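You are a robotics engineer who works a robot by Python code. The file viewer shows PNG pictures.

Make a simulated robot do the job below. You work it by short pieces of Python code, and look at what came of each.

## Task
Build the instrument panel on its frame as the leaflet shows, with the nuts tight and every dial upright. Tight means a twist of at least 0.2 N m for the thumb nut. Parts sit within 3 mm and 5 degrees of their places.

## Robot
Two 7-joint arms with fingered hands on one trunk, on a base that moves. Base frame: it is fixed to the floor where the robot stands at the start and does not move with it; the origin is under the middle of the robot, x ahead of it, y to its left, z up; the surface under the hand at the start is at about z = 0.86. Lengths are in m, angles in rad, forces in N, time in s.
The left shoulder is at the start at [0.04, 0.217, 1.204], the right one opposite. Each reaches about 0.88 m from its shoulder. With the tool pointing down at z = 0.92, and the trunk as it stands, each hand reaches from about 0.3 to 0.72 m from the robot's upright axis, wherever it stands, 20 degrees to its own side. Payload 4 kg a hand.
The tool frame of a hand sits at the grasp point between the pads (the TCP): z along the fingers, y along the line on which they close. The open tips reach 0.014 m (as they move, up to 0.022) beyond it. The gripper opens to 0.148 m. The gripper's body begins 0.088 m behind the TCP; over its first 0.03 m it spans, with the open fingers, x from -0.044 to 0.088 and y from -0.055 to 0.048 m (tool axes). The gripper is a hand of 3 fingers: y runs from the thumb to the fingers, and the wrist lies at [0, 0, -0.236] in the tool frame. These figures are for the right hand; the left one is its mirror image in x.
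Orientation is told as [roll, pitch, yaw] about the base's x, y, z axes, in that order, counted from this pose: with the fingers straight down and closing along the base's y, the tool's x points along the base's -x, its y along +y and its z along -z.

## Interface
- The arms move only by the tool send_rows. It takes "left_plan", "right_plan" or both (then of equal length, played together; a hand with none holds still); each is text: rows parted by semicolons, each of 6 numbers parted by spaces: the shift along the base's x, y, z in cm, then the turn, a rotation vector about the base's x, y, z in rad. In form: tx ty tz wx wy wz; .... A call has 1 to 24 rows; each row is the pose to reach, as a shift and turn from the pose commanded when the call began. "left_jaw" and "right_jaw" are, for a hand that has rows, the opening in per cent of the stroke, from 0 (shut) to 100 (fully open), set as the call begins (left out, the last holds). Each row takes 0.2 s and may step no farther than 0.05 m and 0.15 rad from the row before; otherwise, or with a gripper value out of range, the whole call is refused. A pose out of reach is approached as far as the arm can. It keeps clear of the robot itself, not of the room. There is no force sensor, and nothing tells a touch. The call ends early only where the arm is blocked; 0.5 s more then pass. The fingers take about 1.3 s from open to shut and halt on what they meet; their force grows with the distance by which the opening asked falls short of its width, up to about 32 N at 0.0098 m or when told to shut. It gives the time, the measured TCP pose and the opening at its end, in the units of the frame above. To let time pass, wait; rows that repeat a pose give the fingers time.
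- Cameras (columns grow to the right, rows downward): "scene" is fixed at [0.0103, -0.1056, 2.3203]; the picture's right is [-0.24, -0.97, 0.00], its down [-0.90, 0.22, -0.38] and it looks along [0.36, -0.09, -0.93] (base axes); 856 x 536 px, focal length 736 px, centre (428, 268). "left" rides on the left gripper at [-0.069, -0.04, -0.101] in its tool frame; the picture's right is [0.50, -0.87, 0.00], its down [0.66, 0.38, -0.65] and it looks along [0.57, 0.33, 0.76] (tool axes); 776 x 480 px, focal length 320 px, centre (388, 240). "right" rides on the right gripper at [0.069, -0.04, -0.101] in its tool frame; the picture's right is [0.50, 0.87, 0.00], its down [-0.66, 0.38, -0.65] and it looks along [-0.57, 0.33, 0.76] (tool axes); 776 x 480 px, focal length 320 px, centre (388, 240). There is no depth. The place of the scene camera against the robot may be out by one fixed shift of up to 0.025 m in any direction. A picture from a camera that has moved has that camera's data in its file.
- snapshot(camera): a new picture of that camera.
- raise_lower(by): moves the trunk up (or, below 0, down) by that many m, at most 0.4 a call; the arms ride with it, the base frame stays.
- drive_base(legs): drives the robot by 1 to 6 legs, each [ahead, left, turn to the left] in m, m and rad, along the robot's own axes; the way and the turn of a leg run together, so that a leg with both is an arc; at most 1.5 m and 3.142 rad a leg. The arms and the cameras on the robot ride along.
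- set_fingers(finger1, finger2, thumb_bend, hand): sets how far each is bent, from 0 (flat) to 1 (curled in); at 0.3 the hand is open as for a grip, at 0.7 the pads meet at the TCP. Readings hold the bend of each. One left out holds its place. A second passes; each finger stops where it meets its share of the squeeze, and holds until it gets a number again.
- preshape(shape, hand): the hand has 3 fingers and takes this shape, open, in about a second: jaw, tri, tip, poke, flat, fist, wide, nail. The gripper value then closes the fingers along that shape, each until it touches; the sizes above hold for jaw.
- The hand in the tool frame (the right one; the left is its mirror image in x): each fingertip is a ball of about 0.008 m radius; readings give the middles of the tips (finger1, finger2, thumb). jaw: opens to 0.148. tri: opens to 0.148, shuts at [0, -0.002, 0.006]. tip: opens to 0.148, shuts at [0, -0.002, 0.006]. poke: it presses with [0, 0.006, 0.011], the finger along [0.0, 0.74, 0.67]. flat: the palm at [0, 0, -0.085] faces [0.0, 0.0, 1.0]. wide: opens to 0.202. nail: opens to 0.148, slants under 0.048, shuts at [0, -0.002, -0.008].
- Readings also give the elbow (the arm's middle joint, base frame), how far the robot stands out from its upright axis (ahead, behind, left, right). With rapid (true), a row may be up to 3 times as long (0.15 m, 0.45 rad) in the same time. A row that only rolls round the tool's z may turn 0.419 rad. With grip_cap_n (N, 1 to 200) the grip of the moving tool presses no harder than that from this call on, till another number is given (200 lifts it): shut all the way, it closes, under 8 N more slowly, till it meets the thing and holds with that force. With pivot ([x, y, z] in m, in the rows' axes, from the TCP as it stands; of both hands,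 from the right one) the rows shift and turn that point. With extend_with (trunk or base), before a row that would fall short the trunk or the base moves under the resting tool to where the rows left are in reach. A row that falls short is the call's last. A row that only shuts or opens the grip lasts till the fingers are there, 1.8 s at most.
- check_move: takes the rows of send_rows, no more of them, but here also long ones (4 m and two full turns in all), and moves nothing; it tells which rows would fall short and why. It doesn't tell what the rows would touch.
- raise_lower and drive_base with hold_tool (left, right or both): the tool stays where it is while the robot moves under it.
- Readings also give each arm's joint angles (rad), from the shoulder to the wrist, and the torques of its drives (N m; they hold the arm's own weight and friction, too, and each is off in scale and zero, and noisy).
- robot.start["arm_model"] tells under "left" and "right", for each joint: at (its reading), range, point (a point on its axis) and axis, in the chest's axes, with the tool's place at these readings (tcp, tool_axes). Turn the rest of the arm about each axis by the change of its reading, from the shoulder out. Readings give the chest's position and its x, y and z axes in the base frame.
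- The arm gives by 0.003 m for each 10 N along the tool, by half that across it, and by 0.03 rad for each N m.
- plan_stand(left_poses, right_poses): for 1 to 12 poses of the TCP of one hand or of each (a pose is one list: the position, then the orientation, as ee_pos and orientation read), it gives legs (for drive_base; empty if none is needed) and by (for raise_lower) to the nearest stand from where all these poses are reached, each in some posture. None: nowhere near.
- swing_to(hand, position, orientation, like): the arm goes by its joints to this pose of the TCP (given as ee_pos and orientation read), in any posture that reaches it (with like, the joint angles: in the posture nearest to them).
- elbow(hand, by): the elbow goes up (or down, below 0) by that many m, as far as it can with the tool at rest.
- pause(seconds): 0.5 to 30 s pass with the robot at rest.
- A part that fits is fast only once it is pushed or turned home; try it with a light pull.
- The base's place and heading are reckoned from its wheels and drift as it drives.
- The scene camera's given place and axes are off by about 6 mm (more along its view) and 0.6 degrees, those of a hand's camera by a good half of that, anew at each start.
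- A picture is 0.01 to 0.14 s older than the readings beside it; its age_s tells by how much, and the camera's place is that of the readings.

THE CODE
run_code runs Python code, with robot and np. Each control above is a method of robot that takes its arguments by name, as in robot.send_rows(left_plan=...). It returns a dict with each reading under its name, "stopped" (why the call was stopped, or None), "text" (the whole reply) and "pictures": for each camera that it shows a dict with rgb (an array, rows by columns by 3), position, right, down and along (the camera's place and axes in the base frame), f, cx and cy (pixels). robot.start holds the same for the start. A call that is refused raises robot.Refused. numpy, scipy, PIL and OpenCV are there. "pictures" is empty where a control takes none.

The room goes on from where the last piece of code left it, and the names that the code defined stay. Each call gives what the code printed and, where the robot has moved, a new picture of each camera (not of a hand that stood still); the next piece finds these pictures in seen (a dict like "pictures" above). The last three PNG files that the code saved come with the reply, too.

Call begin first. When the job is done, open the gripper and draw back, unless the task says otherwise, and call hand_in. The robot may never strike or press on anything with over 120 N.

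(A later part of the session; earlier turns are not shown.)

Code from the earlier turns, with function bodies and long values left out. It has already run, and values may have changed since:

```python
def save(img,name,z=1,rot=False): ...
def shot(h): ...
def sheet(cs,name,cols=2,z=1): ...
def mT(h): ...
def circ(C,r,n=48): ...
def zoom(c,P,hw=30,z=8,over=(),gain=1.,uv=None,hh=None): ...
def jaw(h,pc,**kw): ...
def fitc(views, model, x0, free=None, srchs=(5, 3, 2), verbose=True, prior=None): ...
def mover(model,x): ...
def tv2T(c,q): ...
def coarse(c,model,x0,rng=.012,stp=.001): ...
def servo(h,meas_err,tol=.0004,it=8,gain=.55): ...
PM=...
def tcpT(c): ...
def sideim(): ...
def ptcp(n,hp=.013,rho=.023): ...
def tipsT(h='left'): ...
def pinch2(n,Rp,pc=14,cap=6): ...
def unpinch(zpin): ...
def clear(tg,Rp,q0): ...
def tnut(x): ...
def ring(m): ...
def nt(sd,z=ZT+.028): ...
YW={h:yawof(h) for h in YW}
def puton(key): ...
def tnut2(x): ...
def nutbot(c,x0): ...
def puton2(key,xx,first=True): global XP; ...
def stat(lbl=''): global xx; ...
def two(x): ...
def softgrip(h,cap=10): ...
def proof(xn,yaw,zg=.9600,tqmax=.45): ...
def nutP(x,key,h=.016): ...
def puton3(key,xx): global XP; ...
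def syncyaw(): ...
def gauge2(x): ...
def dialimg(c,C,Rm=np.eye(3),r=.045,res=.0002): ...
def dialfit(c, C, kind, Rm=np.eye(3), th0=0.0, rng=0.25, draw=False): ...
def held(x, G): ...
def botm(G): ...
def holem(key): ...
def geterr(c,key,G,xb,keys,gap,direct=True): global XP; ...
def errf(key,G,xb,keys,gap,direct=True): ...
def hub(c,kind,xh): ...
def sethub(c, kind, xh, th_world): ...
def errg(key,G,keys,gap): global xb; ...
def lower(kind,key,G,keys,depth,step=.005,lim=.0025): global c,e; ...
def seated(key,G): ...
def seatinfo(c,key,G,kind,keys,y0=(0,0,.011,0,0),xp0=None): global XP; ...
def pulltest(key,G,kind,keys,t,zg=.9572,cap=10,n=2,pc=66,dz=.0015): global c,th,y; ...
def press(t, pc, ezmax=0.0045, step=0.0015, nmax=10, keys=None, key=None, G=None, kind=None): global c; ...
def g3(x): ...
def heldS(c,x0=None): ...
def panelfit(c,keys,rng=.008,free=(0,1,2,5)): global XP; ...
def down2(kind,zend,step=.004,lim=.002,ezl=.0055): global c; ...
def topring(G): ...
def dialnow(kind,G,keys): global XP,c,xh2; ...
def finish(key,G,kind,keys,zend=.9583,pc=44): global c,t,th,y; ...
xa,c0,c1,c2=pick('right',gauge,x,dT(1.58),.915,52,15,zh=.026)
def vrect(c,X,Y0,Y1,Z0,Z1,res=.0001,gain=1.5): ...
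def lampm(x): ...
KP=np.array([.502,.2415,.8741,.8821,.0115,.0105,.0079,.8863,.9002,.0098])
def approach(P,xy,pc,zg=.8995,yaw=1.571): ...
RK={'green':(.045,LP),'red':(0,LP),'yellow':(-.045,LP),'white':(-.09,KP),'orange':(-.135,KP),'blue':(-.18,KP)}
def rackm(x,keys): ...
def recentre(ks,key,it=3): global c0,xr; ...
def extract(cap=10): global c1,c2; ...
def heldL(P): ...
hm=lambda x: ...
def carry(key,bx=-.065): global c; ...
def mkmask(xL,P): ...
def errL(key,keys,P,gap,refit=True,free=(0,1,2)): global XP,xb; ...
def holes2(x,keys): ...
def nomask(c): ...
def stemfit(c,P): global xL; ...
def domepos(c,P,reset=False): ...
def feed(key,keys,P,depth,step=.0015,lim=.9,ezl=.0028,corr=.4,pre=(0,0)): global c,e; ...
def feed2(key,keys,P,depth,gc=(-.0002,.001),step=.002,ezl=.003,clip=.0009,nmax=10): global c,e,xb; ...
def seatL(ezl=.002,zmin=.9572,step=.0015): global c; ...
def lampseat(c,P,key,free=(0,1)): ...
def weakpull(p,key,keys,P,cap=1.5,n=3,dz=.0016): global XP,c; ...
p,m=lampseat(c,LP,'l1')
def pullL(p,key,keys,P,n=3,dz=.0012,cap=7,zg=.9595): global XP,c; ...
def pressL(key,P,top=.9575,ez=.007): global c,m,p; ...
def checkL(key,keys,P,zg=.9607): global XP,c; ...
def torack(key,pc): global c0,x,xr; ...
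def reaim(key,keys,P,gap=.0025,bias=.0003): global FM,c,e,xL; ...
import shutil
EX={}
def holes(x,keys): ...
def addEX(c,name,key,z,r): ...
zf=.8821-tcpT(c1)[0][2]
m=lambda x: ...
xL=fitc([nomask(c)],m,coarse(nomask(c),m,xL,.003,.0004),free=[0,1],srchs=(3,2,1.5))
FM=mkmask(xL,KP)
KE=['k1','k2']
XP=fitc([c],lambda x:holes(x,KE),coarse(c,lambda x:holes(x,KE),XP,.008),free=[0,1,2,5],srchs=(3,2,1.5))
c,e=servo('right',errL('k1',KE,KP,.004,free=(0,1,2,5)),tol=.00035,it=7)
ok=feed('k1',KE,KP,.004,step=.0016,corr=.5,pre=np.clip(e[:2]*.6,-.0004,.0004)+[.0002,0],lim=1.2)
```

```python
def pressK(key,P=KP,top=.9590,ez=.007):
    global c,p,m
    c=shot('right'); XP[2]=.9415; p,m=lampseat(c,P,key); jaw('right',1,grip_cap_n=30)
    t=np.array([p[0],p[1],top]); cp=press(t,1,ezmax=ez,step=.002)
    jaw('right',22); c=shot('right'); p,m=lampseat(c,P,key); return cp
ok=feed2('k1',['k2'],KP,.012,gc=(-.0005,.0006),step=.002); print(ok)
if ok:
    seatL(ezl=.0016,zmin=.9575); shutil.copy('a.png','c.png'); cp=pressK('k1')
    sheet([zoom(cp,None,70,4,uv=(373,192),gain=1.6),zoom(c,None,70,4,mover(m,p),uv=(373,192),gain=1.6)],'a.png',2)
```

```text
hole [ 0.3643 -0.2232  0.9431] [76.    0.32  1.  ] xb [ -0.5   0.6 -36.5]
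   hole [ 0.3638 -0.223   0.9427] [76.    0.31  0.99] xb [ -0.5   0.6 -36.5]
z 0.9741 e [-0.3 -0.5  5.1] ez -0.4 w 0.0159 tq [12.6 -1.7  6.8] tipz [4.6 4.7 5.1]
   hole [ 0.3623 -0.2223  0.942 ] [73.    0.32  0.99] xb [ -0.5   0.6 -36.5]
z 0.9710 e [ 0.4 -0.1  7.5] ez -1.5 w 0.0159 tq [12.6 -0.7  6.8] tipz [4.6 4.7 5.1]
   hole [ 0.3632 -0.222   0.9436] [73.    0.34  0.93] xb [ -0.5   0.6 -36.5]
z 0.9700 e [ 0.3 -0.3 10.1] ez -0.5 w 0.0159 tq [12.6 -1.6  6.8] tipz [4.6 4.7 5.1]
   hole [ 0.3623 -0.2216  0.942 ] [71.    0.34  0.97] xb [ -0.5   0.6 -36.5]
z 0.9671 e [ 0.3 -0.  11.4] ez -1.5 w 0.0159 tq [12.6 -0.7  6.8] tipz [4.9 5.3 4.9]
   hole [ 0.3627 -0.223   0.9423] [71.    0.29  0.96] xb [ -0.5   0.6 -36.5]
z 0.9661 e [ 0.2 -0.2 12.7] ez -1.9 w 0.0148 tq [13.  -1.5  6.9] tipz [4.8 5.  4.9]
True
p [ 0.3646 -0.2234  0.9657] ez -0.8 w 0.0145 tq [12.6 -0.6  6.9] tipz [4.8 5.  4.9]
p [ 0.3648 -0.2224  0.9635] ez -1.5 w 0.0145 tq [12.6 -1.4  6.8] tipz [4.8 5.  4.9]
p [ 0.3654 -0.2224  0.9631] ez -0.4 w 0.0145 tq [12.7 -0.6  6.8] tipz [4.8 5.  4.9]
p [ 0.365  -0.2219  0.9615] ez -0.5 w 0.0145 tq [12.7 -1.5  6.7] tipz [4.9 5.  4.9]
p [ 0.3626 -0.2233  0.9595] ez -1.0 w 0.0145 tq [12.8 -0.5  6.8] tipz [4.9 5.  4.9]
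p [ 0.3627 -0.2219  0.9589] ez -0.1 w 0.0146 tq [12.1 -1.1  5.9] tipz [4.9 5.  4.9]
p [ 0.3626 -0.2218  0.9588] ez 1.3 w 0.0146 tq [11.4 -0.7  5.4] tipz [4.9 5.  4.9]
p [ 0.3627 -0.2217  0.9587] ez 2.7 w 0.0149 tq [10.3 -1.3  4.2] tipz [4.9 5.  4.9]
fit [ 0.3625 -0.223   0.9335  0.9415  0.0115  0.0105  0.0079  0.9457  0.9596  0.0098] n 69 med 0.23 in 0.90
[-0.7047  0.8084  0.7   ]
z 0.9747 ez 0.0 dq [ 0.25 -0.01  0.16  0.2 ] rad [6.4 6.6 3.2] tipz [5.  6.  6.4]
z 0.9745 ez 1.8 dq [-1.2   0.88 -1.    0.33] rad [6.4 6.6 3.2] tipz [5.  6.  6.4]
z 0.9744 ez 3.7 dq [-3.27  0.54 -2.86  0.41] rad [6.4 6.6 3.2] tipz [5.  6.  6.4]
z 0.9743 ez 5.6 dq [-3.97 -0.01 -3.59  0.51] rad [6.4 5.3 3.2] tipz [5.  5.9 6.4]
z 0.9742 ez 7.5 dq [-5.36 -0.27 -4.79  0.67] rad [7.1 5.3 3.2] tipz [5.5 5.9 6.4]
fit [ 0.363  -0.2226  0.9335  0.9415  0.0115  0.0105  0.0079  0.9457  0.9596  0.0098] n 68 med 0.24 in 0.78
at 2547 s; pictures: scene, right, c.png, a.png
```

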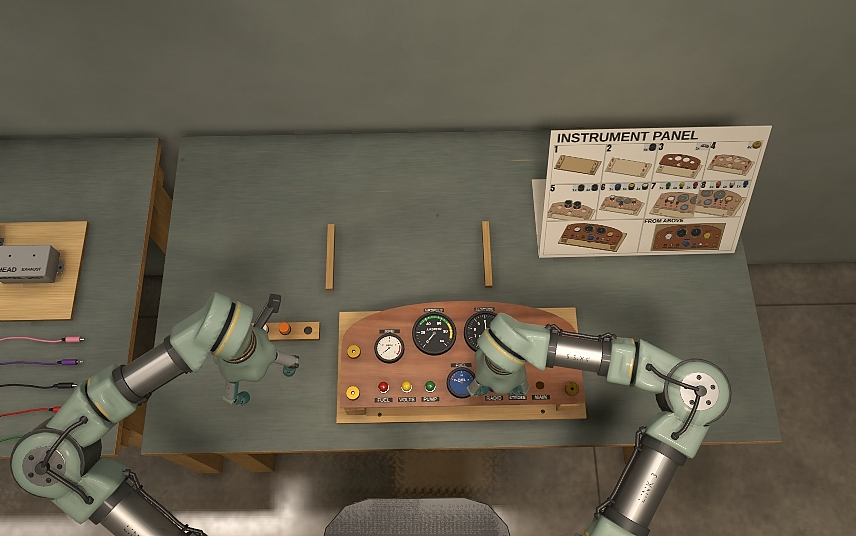

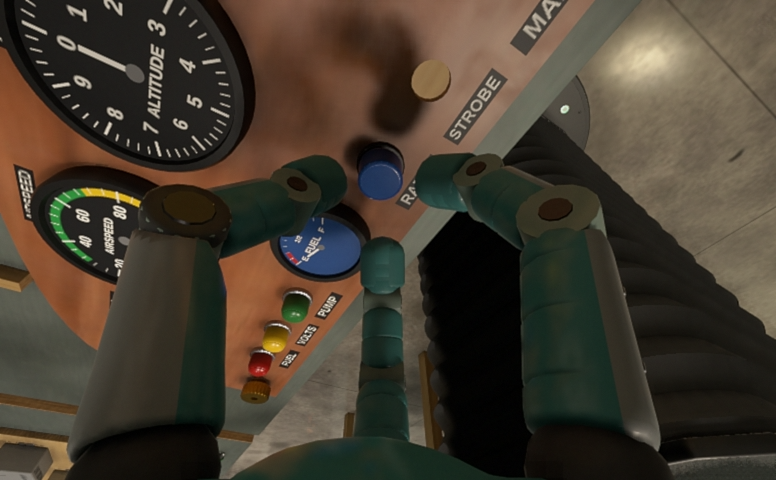

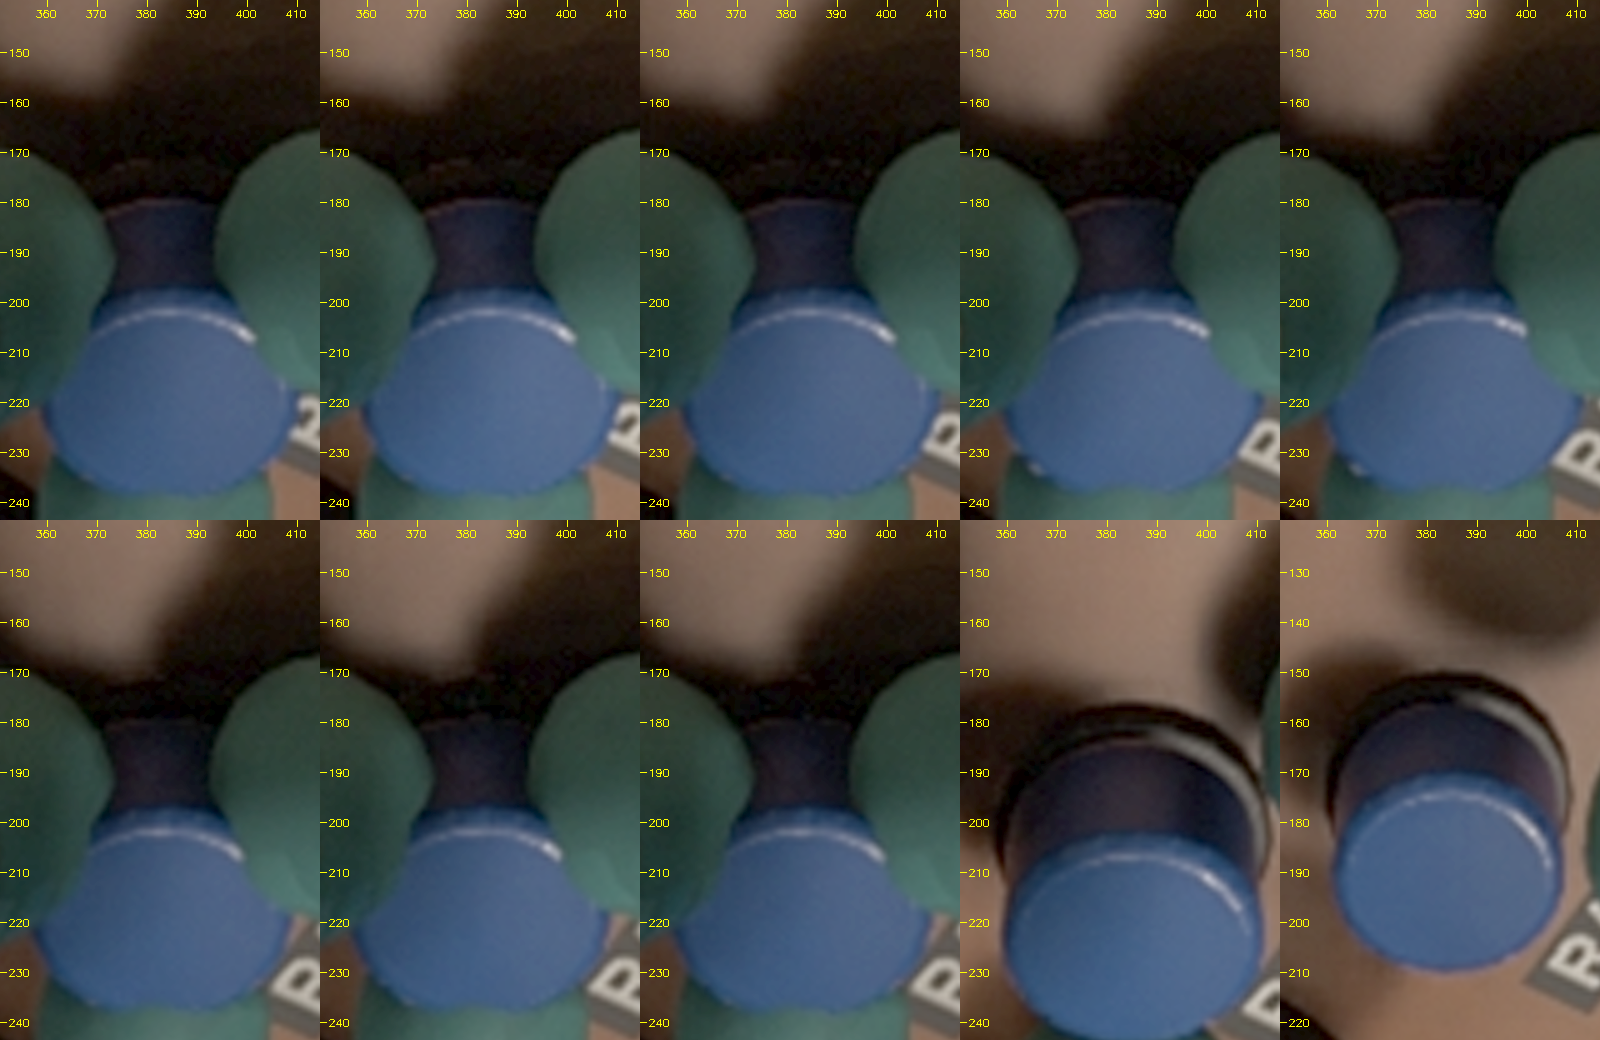

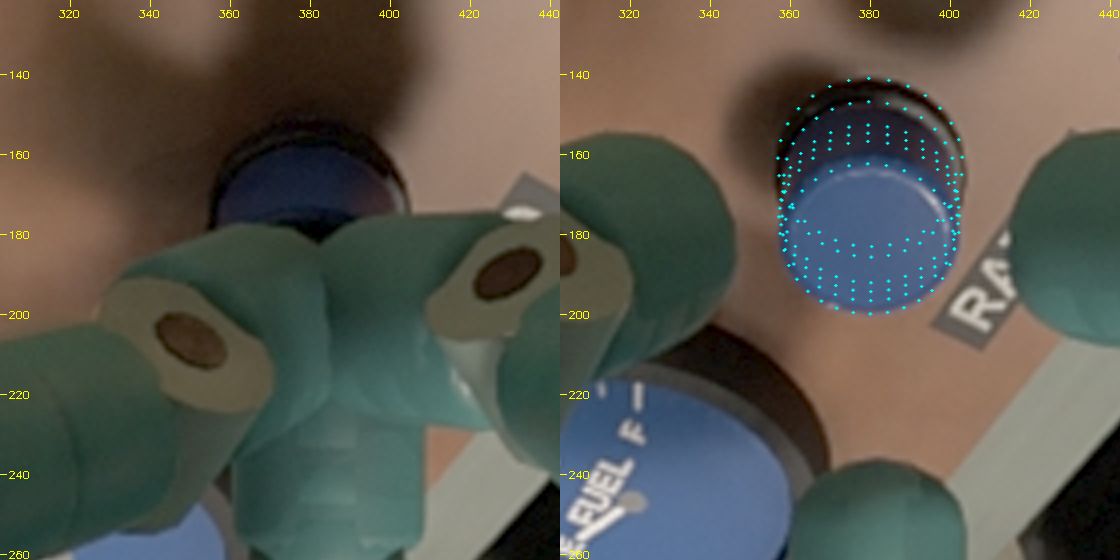

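```python
torack('white',22); recentre(None,'white'); print(mT('right')[0]); z0_=mT('right')[0][2]; extract(cap=8)
zf=.8821-(tcpT(c1)[0][2]+z0_)/2; print(zf)
```

```text
base [0.062, 0.3741, -0.237] T [-0.0237  0.3785] -0.5790997446005091
fit [0.5004 0.2352 0.8741 0.8821 0.0115 0.0105 0.0079 0.8863 0.9002 0.0098] n 83 med 0.45 in 0.64
fit [0.501  0.2356 0.8741 0.8821 0.0115 0.0105 0.0079 0.8863 0.9002 0.0098] n 85 med 0.58 in 0.60
fine [-1.33   0.906 -0.3  ]
fit [0.5002 0.2352 0.8741 0.8821 0.0115 0.0105 0.0079 0.8863 0.9002 0.0098] n 79 med 0.56 in 0.53
rel [ 0.5 -1.2] z 0.8992
e [ 0.4 -1.4] [74.    0.57  0.54]
e [0.8 0.4] [72.    0.37  0.69]
e [0.9 0.5] [71.    0.26  0.75]
[0.5006 0.235  0.8984]
right w 0.0171 bend [0.66, 0.66, 0.65] tips [[0.0143, 0.0087, 0.0063], [-0.0137, 0.0082, 0.0061], [0.0, -0.0162, 0.006]]
ez -0.6 0.0172 [15.5 -0.1  7.2]
ez -0.2 0.0172 [15.5 -0.9  7.3]
ez -1.1 0.0172 [15.5 -0.3  7.2]
ez -1.3 0.0173 [15.6 -0.2  7.4]
right w 0.0172 bend [0.65, 0.66, 0.65] tips [[0.0136, 0.0085, 0.0052], [-0.0137, 0.0082, 0.0061], [0.0, -0.0162, 0.006]]
-0.01629999999999998
at 2566 s; pictures: scene, right, left, a.png
```

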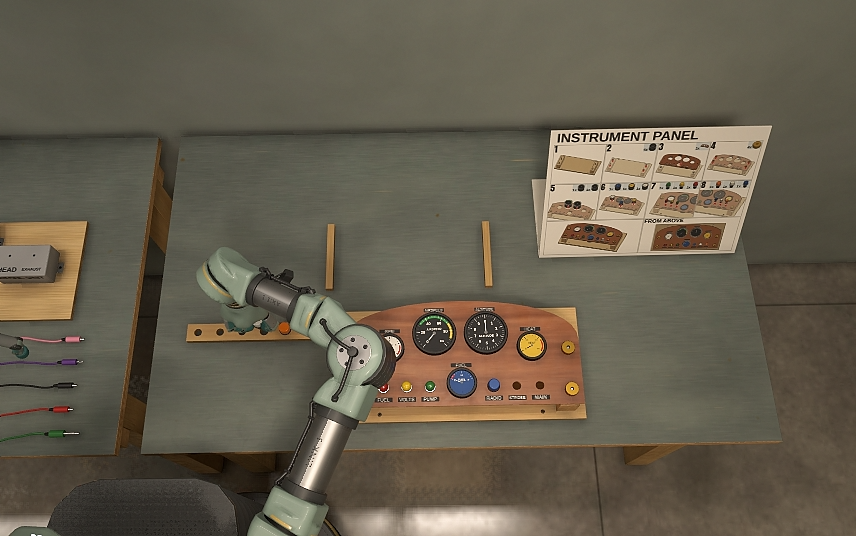

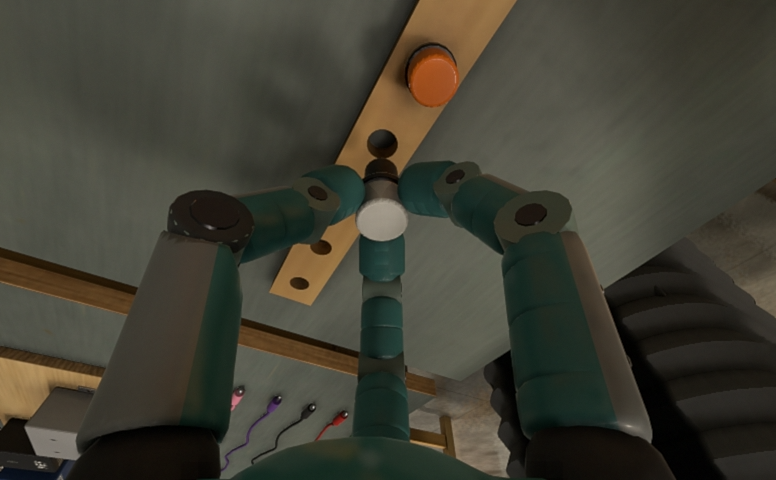

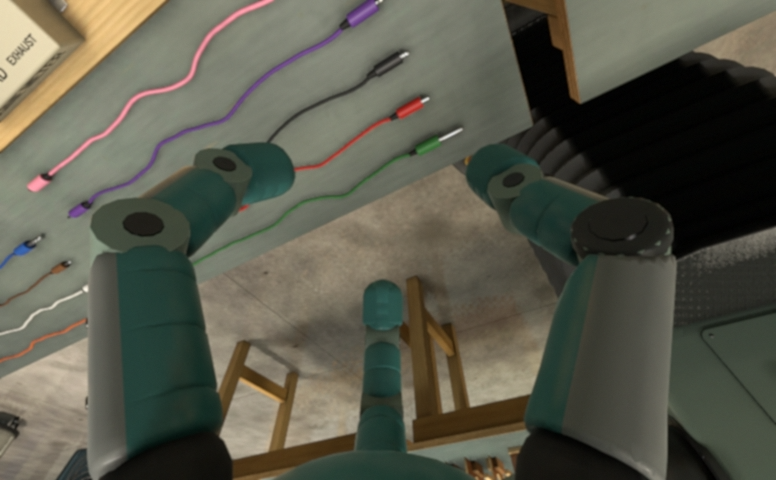

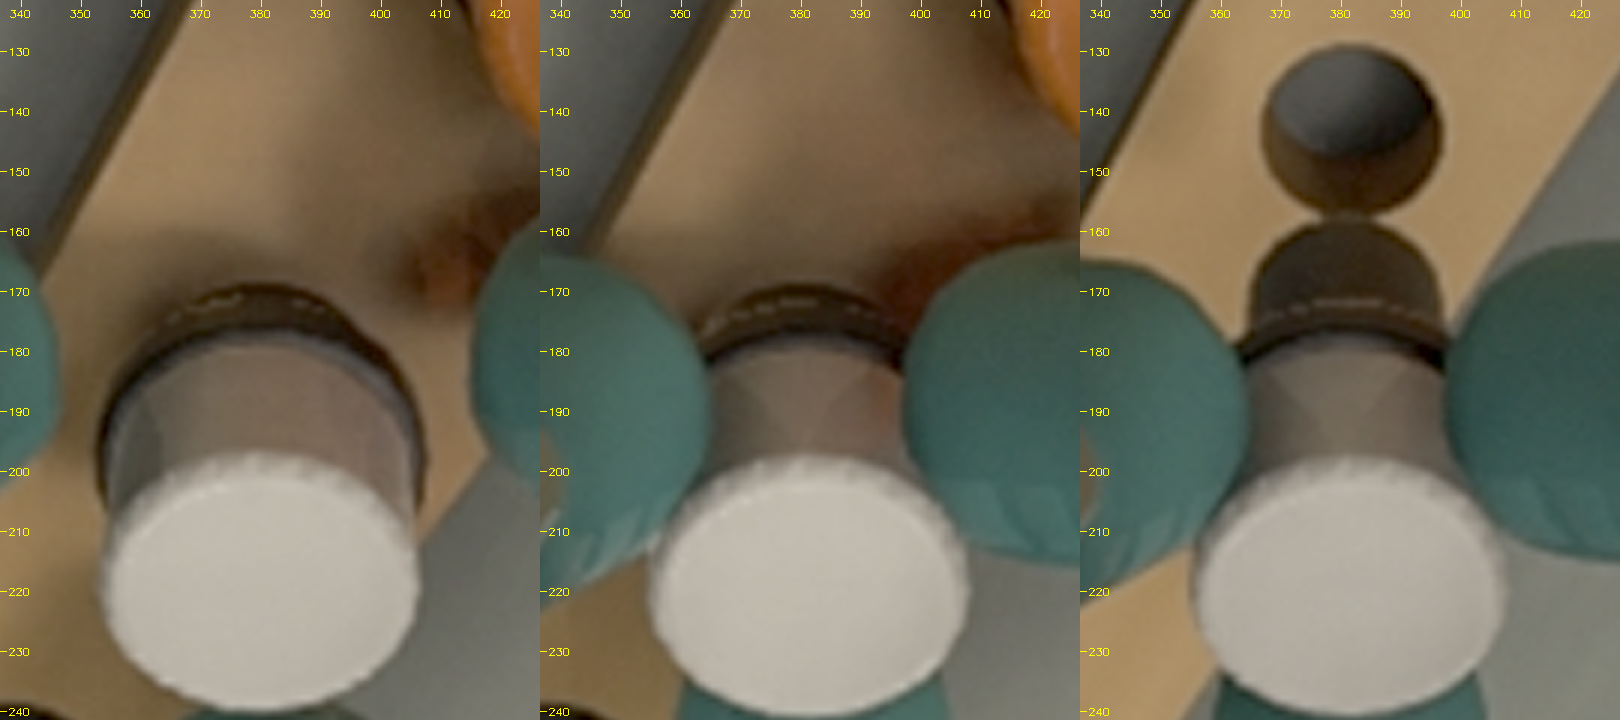

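```python
XP[:]=[0.352,-0.163,0.9415,0,0,0.0]
carry('k2')
xL[2]=-.0168; m=lambda x:heldL(KP)(x)[3:]; xL=fitc([nomask(c)],m,coarse(nomask(c),m,xL,.003,.0004),free=[0,1],srchs=(3,2,1.5)); FM=mkmask(xL,KP); c['fm']=FM
KE=['k2','k3']; XP=fitc([c],lambda x:holes(x,KE),coarse(c,lambda x:holes(x,KE),XP,.009),free=[0,1,2,5],srchs=(3,2,1.5))
save(zoom(c,None,70,5,mover(lambda x:holes(x,KE),XP)+[circ(tv2T(c,heldL(KP)(xL)[3][0]),xL[4])],uv=(405,125),hh=85,gain=1.3),'b.png')
assert fitc.info[2]>.85 and fitc.info[0]>100 and abs(XP[2]-.9415)<.003
c,e=servo('right',errL('k2',KE,KP,.004,free=(0,1,2,5)),tol=.00035,it=7)
ok=feed('k2',KE,KP,.004,step=.0016,corr=.5,pre=np.clip(e[:2]*.6,-.0004,.0004)+[.0002,0],lim=1.2); print(ok)
```

```text
base [-0.0904, -0.1017, -0.226] T [-0.0652 -0.1194] 0.05115383004339549
right w 0.0164 bend [0.66, 0.65, 0.65] tips [[0.0136, 0.0085, 0.0052], [-0.0137, 0.0082, 0.0061], [-0.0004, -0.0159, 0.0059]]
fit [-0.0012 -0.0005 -0.0168  0.0187  0.0075  0.      0.    ] n 30 med 0.22 in 0.90
fit [ 0.3468 -0.1666  0.9419  0.      0.     -0.0088] n 134 med 0.23 in 0.99
   hole [ 0.3566 -0.2706  0.9419] [134.     0.22   0.98] xb [ -1.19  -0.53 -35.5 ]
  err mm [ -6.47  -2.59 -22.28] z 1.0037
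   hole [ 0.3564 -0.271   0.9428] [105.     0.2    0.88] xb [ -1.08  -0.51 -35.5 ]
  err mm [-1.36  1.22 -5.09] z 0.9874
   hole [ 0.357  -0.2709  0.9414] [103.     0.21   0.86] xb [ -1.1  -0.5 -35.5]
  err mm [-0.65 -0.26 -1.12] z 0.9820
   hole [ 0.3565 -0.2707  0.941 ] [103.     0.17   0.89] xb [ -1.11  -0.48 -35.5 ]
  err mm [ 0.28  0.04 -0.9 ] z 0.9814
   hole [ 0.3565 -0.2707  0.941 ] [103.     0.17   0.88] xb [ -1.11  -0.48 -35.5 ]
   hole [ 0.3577 -0.2708  0.9414] [104.     0.23   0.87] xb [ -1.11  -0.48 -35.5 ]
z 0.9806 e [ 0.1 -0.2 -3.7] dome [ 0.25 -0.22  0.27] ez -0.2 w 0.0164 tq [12.3 -1.6  6.7]
   hole [ 0.3568 -0.2703  0.9423] [100.     0.2    0.84] xb [ -1.11  -0.48 -35.5 ]
z 0.9793 e [-0.3 -0.3 -1.5] dome [-0.13 -0.52 -0.07] ez 0.1 w 0.0159 tq [13.  -1.7  7.1]
   hole [ 0.3584 -0.2716  0.9415] [81.    0.29  0.8 ] xb [ -1.11  -0.48 -35.5 ]
z 0.9772 e [-0.3  0.2 -0.2] dome [-0.14 -0.34 -0.04] ez -0.4 w 0.0152 tq [12.4 -0.9  6.8]
   hole [ 0.3563 -0.2705  0.9418] [63.    0.14  0.86] xb [ -1.11  -0.48 -35.5 ]
z 0.9757 e [0.4 0.  1.6] dome [-0.17 -0.27 -0.07] ez -0.3 w 0.0147 tq [12.3 -1.9  6.7]
   hole [ 0.3576 -0.2703  0.9423] [75.    0.37  0.93] xb [ -1.11  -0.48 -35.5 ]
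z 0.9733 e [ 0.5 -0.6  4.5] dome [ 0.09 -0.65  0.18] ez -1.1 w 0.0154 tq [12.5 -2.2  7.2]
True
at 2580 s; pictures: scene, right, left, b.png, a.png
```

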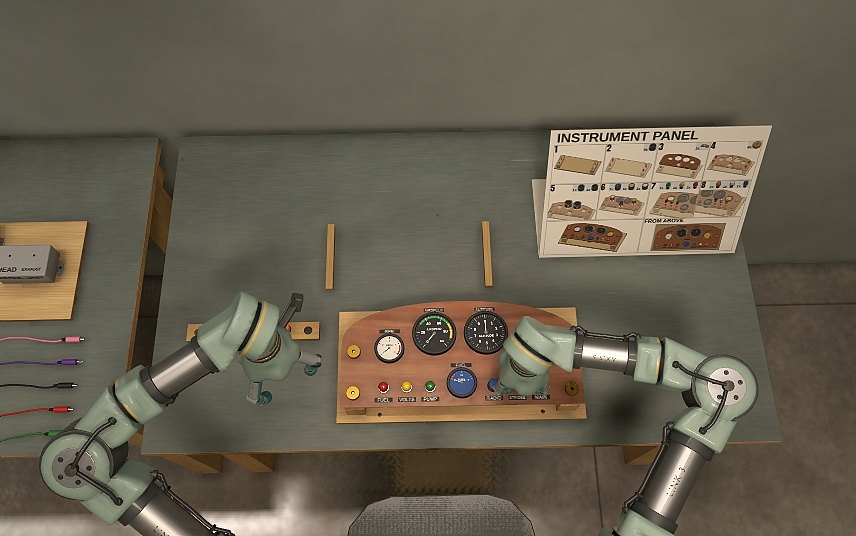

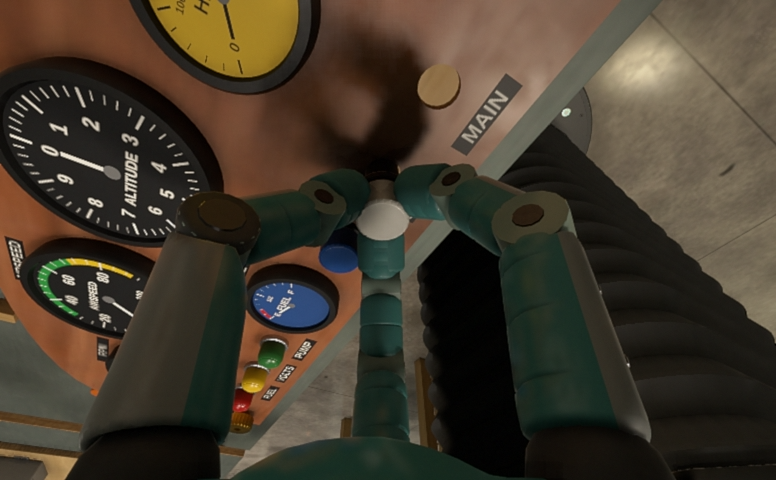

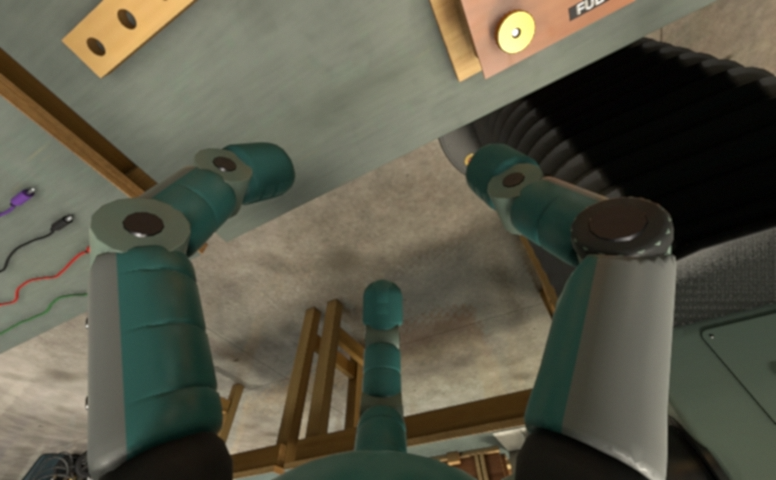

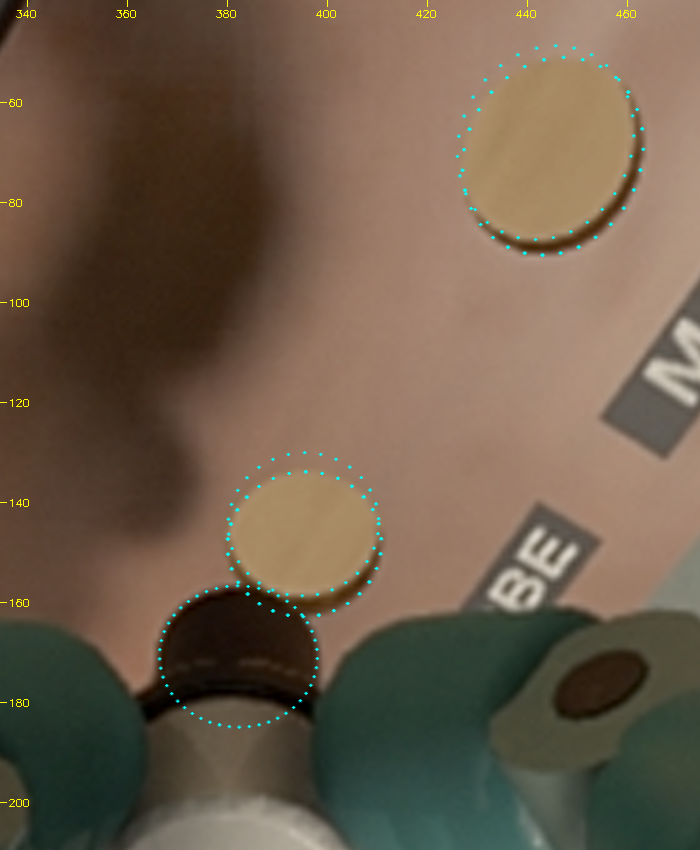

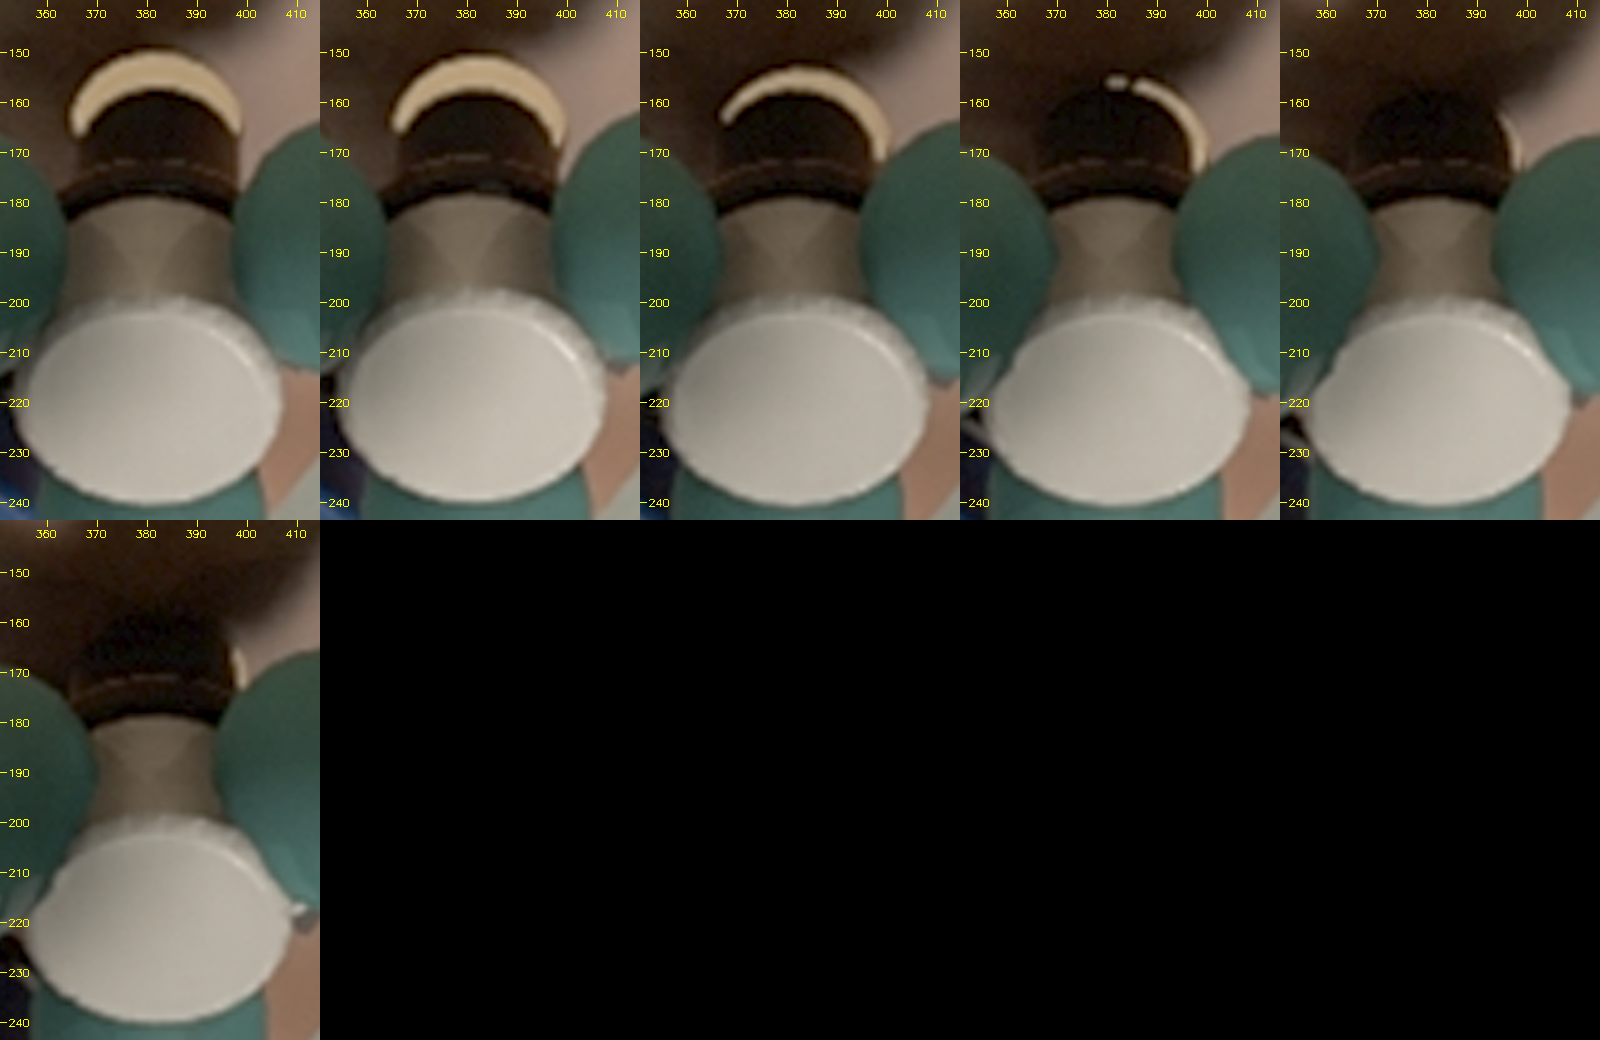

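```python
ok=feed2('k2',['k3'],KP,.012,gc=(-.0006,-.0002),step=.002); print(ok)
if ok:
    seatL(ezl=.0016,zmin=.957); shutil.copy('a.png','c.png'); cp=pressK('k2')
    sheet([zoom(cp,None,70,4,uv=(373,192),gain=1.6),zoom(c,None,70,4,mover(m,p),uv=(373,192),gain=1.6)],'a.png',2)
```

```text
hole [ 0.3577 -0.2703  0.9423] [75.    0.38  0.93] xb [ -0.6  -0.2 -35.5]
   hole [ 0.3579 -0.27    0.943 ] [73.    0.37  0.93] xb [ -0.6  -0.2 -35.5]
z 0.9716 e [ 0.7 -0.5  6.9] ez -0.8 w 0.0141 tq [12.3 -0.9  6.8] tipz [5.2 4.9 5.2]
   hole [ 0.3584 -0.2711  0.9425] [73.    0.35  0.93] xb [ -0.6  -0.2 -35.5]
z 0.9684 e [ 0.6 -0.   9.6] ez -2.0 w 0.0139 tq [12.3 -0.7  6.7] tipz [5.2 4.9 5.2]
   hole [ 0.3578 -0.2713  0.9435] [71.    0.33  0.89] xb [ -0.6  -0.2 -35.5]
z 0.9680 e [ 0.  -0.2 11. ] ez -0.4 w 0.0148 tq [12.5 -1.6  7.1] tipz [5.2 5.5 5.2]
   hole [ 0.3576 -0.2702  0.9424] [72.    0.37  0.9 ] xb [ -0.6  -0.2 -35.5]
z 0.9662 e [ 0.1 -0.1 11.7] ez -1.2 w 0.0148 tq [12.5 -0.7  6.6] tipz [5.7 5.5 5.2]
True
p [ 0.3566 -0.2704  0.9657] ez -0.2 w 0.0148 tq [12.4 -0.6  6.6] tipz [5.7 5.5 5.2]
p [ 0.3565 -0.2699  0.9644] ez -0.0 w 0.0145 tq [12.4 -0.5  6.6] tipz [4.7 4.8 5.2]
p [ 0.3578 -0.2697  0.9622] ez -0.7 w 0.0147 tq [12.5 -1.5  6.7] tipz [4.7 4.8 5.2]
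p [ 0.3584 -0.2703  0.961 ] ez -0.4 w 0.0147 tq [12.5 -1.4  6.6] tipz [4.7 4.8 5.2]
p [ 0.3585 -0.2697  0.9583] ez -1.6 w 0.0136 tq [12.8 -1.5  7. ] tipz [5.2 5.4 5.2]
p [ 0.3577 -0.2693  0.9578] ez -0.6 w 0.014 tq [11.9 -1.9  6.7] tipz [4.7 5.8 5.2]
p [ 0.3573 -0.2696  0.9574] ez 0.5 w 0.0153 tq [11.6 -2.   5.8] tipz [5.6 4.9 5.2]
p [ 0.3573 -0.2696  0.9573] ez 1.9 w 0.0154 tq [10.3 -2.   5.3] tipz [5.6 4.9 5.2]
fit [ 0.3565 -0.2701  0.9335  0.9415  0.0115  0.0105  0.0079  0.9457  0.9596  0.0098] n 63 med 0.26 in 0.87
[-0.2011 -0.5513 -0.2   ]
z 0.9754 ez 1.3 dq [-1.04 -1.2  -0.58  0.22] rad [5.9 5.7 5.4] tipz [6.5 6.  4.6]
z 0.9753 ez 3.2 dq [-2.62 -1.33 -1.51  0.31] rad [5.9 5.7 5.4] tipz [6.5 6.  4.6]
z 0.9752 ez 5.1 dq [-3.95 -1.69 -2.61  0.38] rad [5.9 5.7 5.4] tipz [6.5 6.  4.6]
z 0.9751 ez 7.0 dq [-5.26 -0.74 -4.04  0.69] rad [5.9 5.7 5.4] tipz [6.5 6.  4.6]
z 0.9750 ez 8.9 dq [-6.67 -1.97 -5.1   0.7 ] rad [5.9 5.7 5.4] tipz [6.5 6.  4.6]
fit [ 0.3571 -0.2701  0.9335  0.9415  0.0115  0.0105  0.0079  0.9457  0.9596  0.0098] n 65 med 0.34 in 0.89
at 2599 s; pictures: scene, right, c.png, a.png
```

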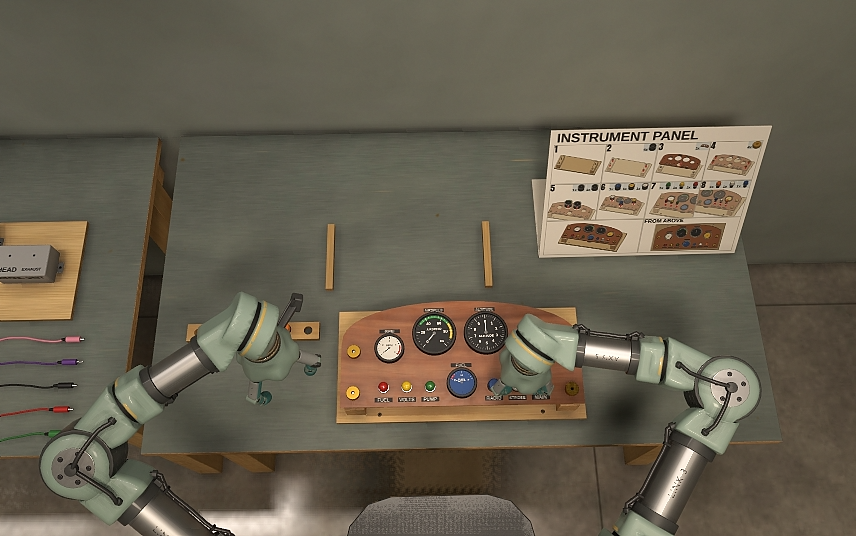

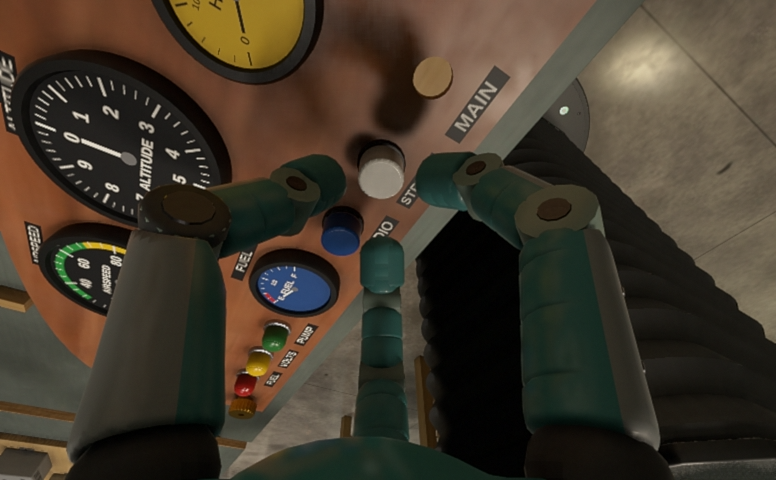

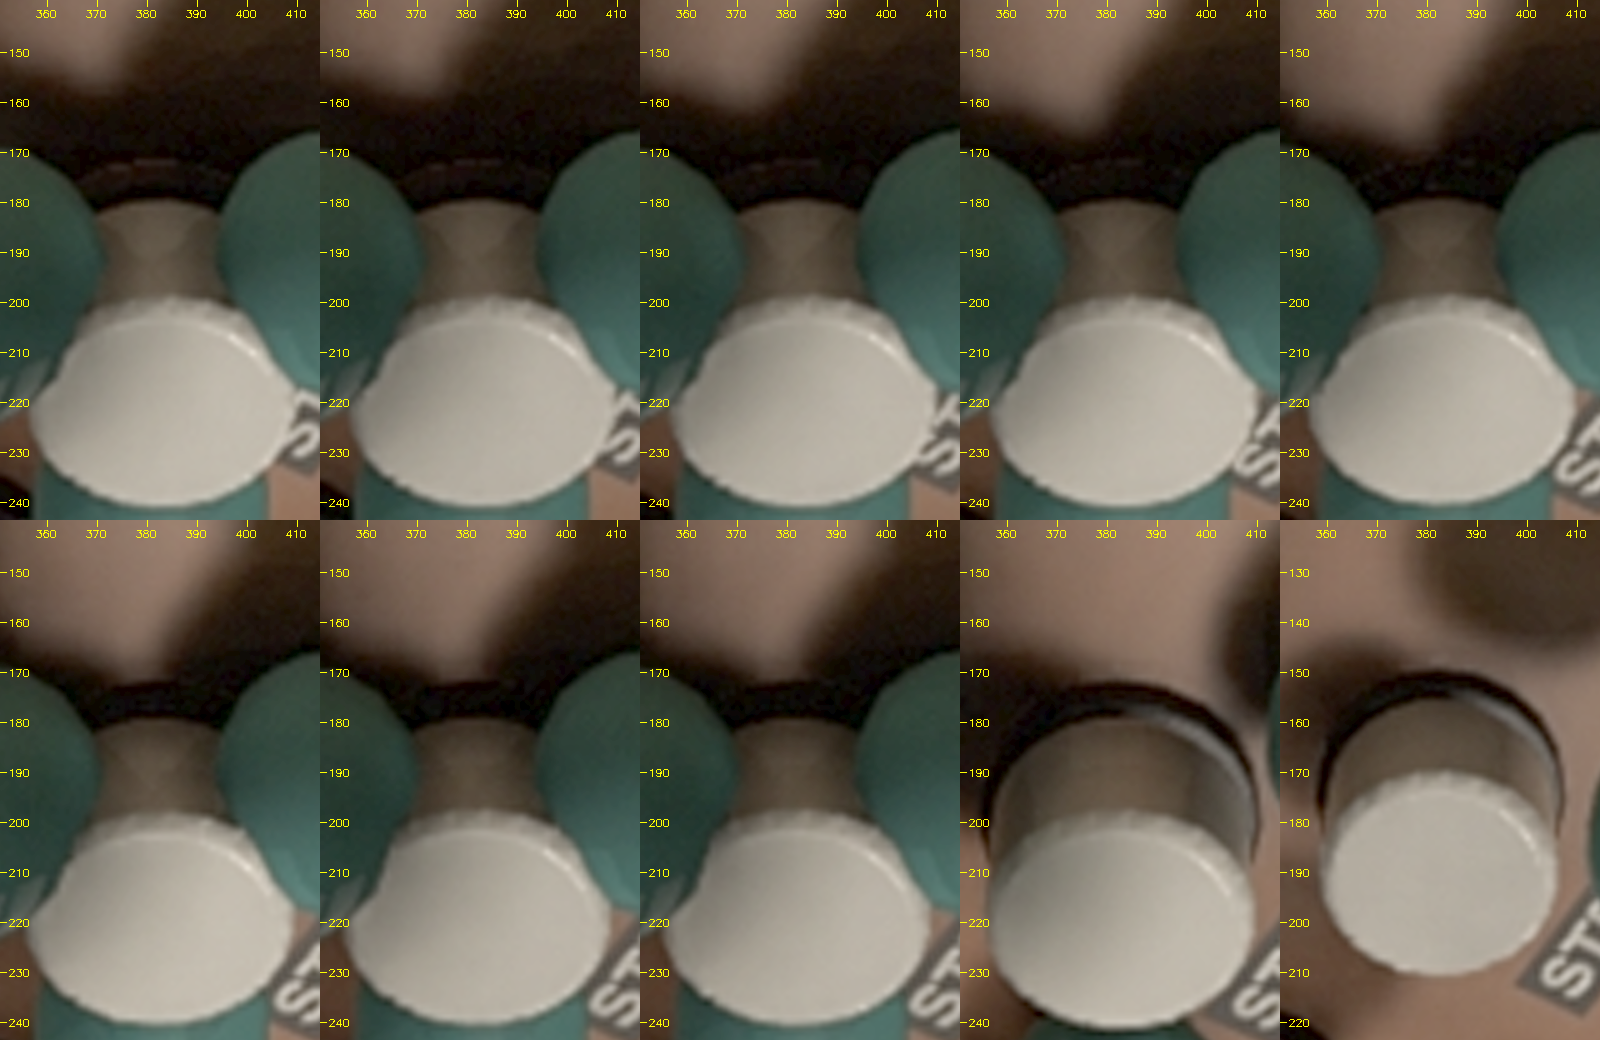

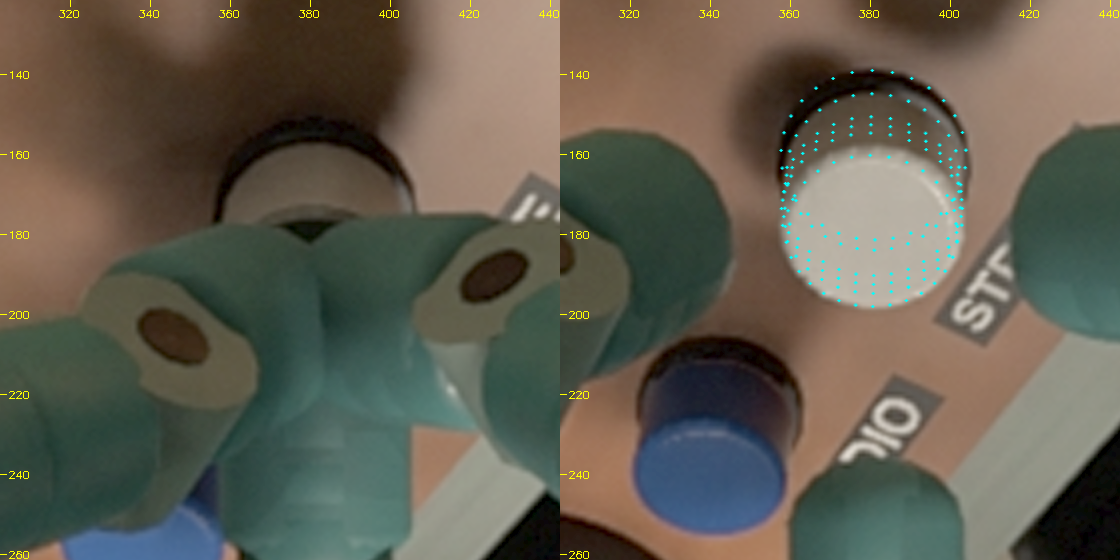

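```python
import inspect
print(RK, XP, xL, KP, EX.keys())
print(mT('right'), YW)
```

```text
{'green': (0.045, array([0.502 , 0.3315, 0.8743, 0.8821, 0.01  , 0.0086, 0.007 , 0.8862, 0.9003, 0.0064])), 'red': (0, array([0.502 , 0.3315, 0.8743, 0.8821, 0.01  , 0.0086, 0.007 , 0.8862, 0.9003, 0.0064])), 'yellow': (-0.045, array([0.502 , 0.3315, 0.8743, 0.8821, 0.01  , 0.0086, 0.007 , 0.8862, 0.9003, 0.0064])), 'white': (-0.09, array([0.502 , 0.2415, 0.8741, 0.8821, 0.0115, 0.0105, 0.0079, 0.8863, 0.9002, 0.0098])), 'orange': (-0.135, array([0.502 , 0.2415, 0.8741, 0.8821, 0.0115, 0.0105, 0.0079, 0.8863, 0.9002, 0.0098])), 'blue': (-0.18, array([0.502 , 0.2415, 0.8741, 0.8821, 0.0115, 0.0105, 0.0079, 0.8863, 0.9002, 0.0098]))} [ 0.348  -0.166   0.9415  0.      0.     -0.0114] [-0.0011 -0.0005 -0.0168  0.0187  0.0075  0.      0.    ] [0.502  0.2415 0.8741 0.8821 0.0115 0.0105 0.0079 0.8863 0.9002 0.0098] dict_keys(['FG', 'AG', 'RG'])
(array([ 0.3559, -0.2691,  0.9867]), array([[ 0.0001, -1.    , -0.    ],
       [-1.    , -0.0001,  0.002 ],
       [-0.002 ,  0.    , -1.    ]])) {'left': np.float64(0.022892802759262892), 'right': 1.571}
at 2599 s; pictures: none, as the robot has not moved
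```

```python
torack('orange',22)
```

```text
base [0.0588, 0.3246, -0.218] T [-0.0157  0.3295] 0.5095200661480545
fit [0.5004 0.1885 0.8741 0.8821 0.0115 0.0105 0.0079 0.8863 0.9002 0.0098] n 82 med 0.65 in 0.54
fit [0.5001 0.1882 0.8741 0.8821 0.0115 0.0105 0.0079 0.8863 0.9002 0.0098] n 85 med 0.57 in 0.62
fine [ 0.6196 -0.4396  0.1   ]
fit [0.5006 0.1878 0.8741 0.8821 0.0115 0.0105 0.0079 0.8863 0.9002 0.0098] n 84 med 0.70 in 0.49
rel [-0.1  0. ] z 0.8996
at 2609 s; pictures: scene, right, left, a.png
```

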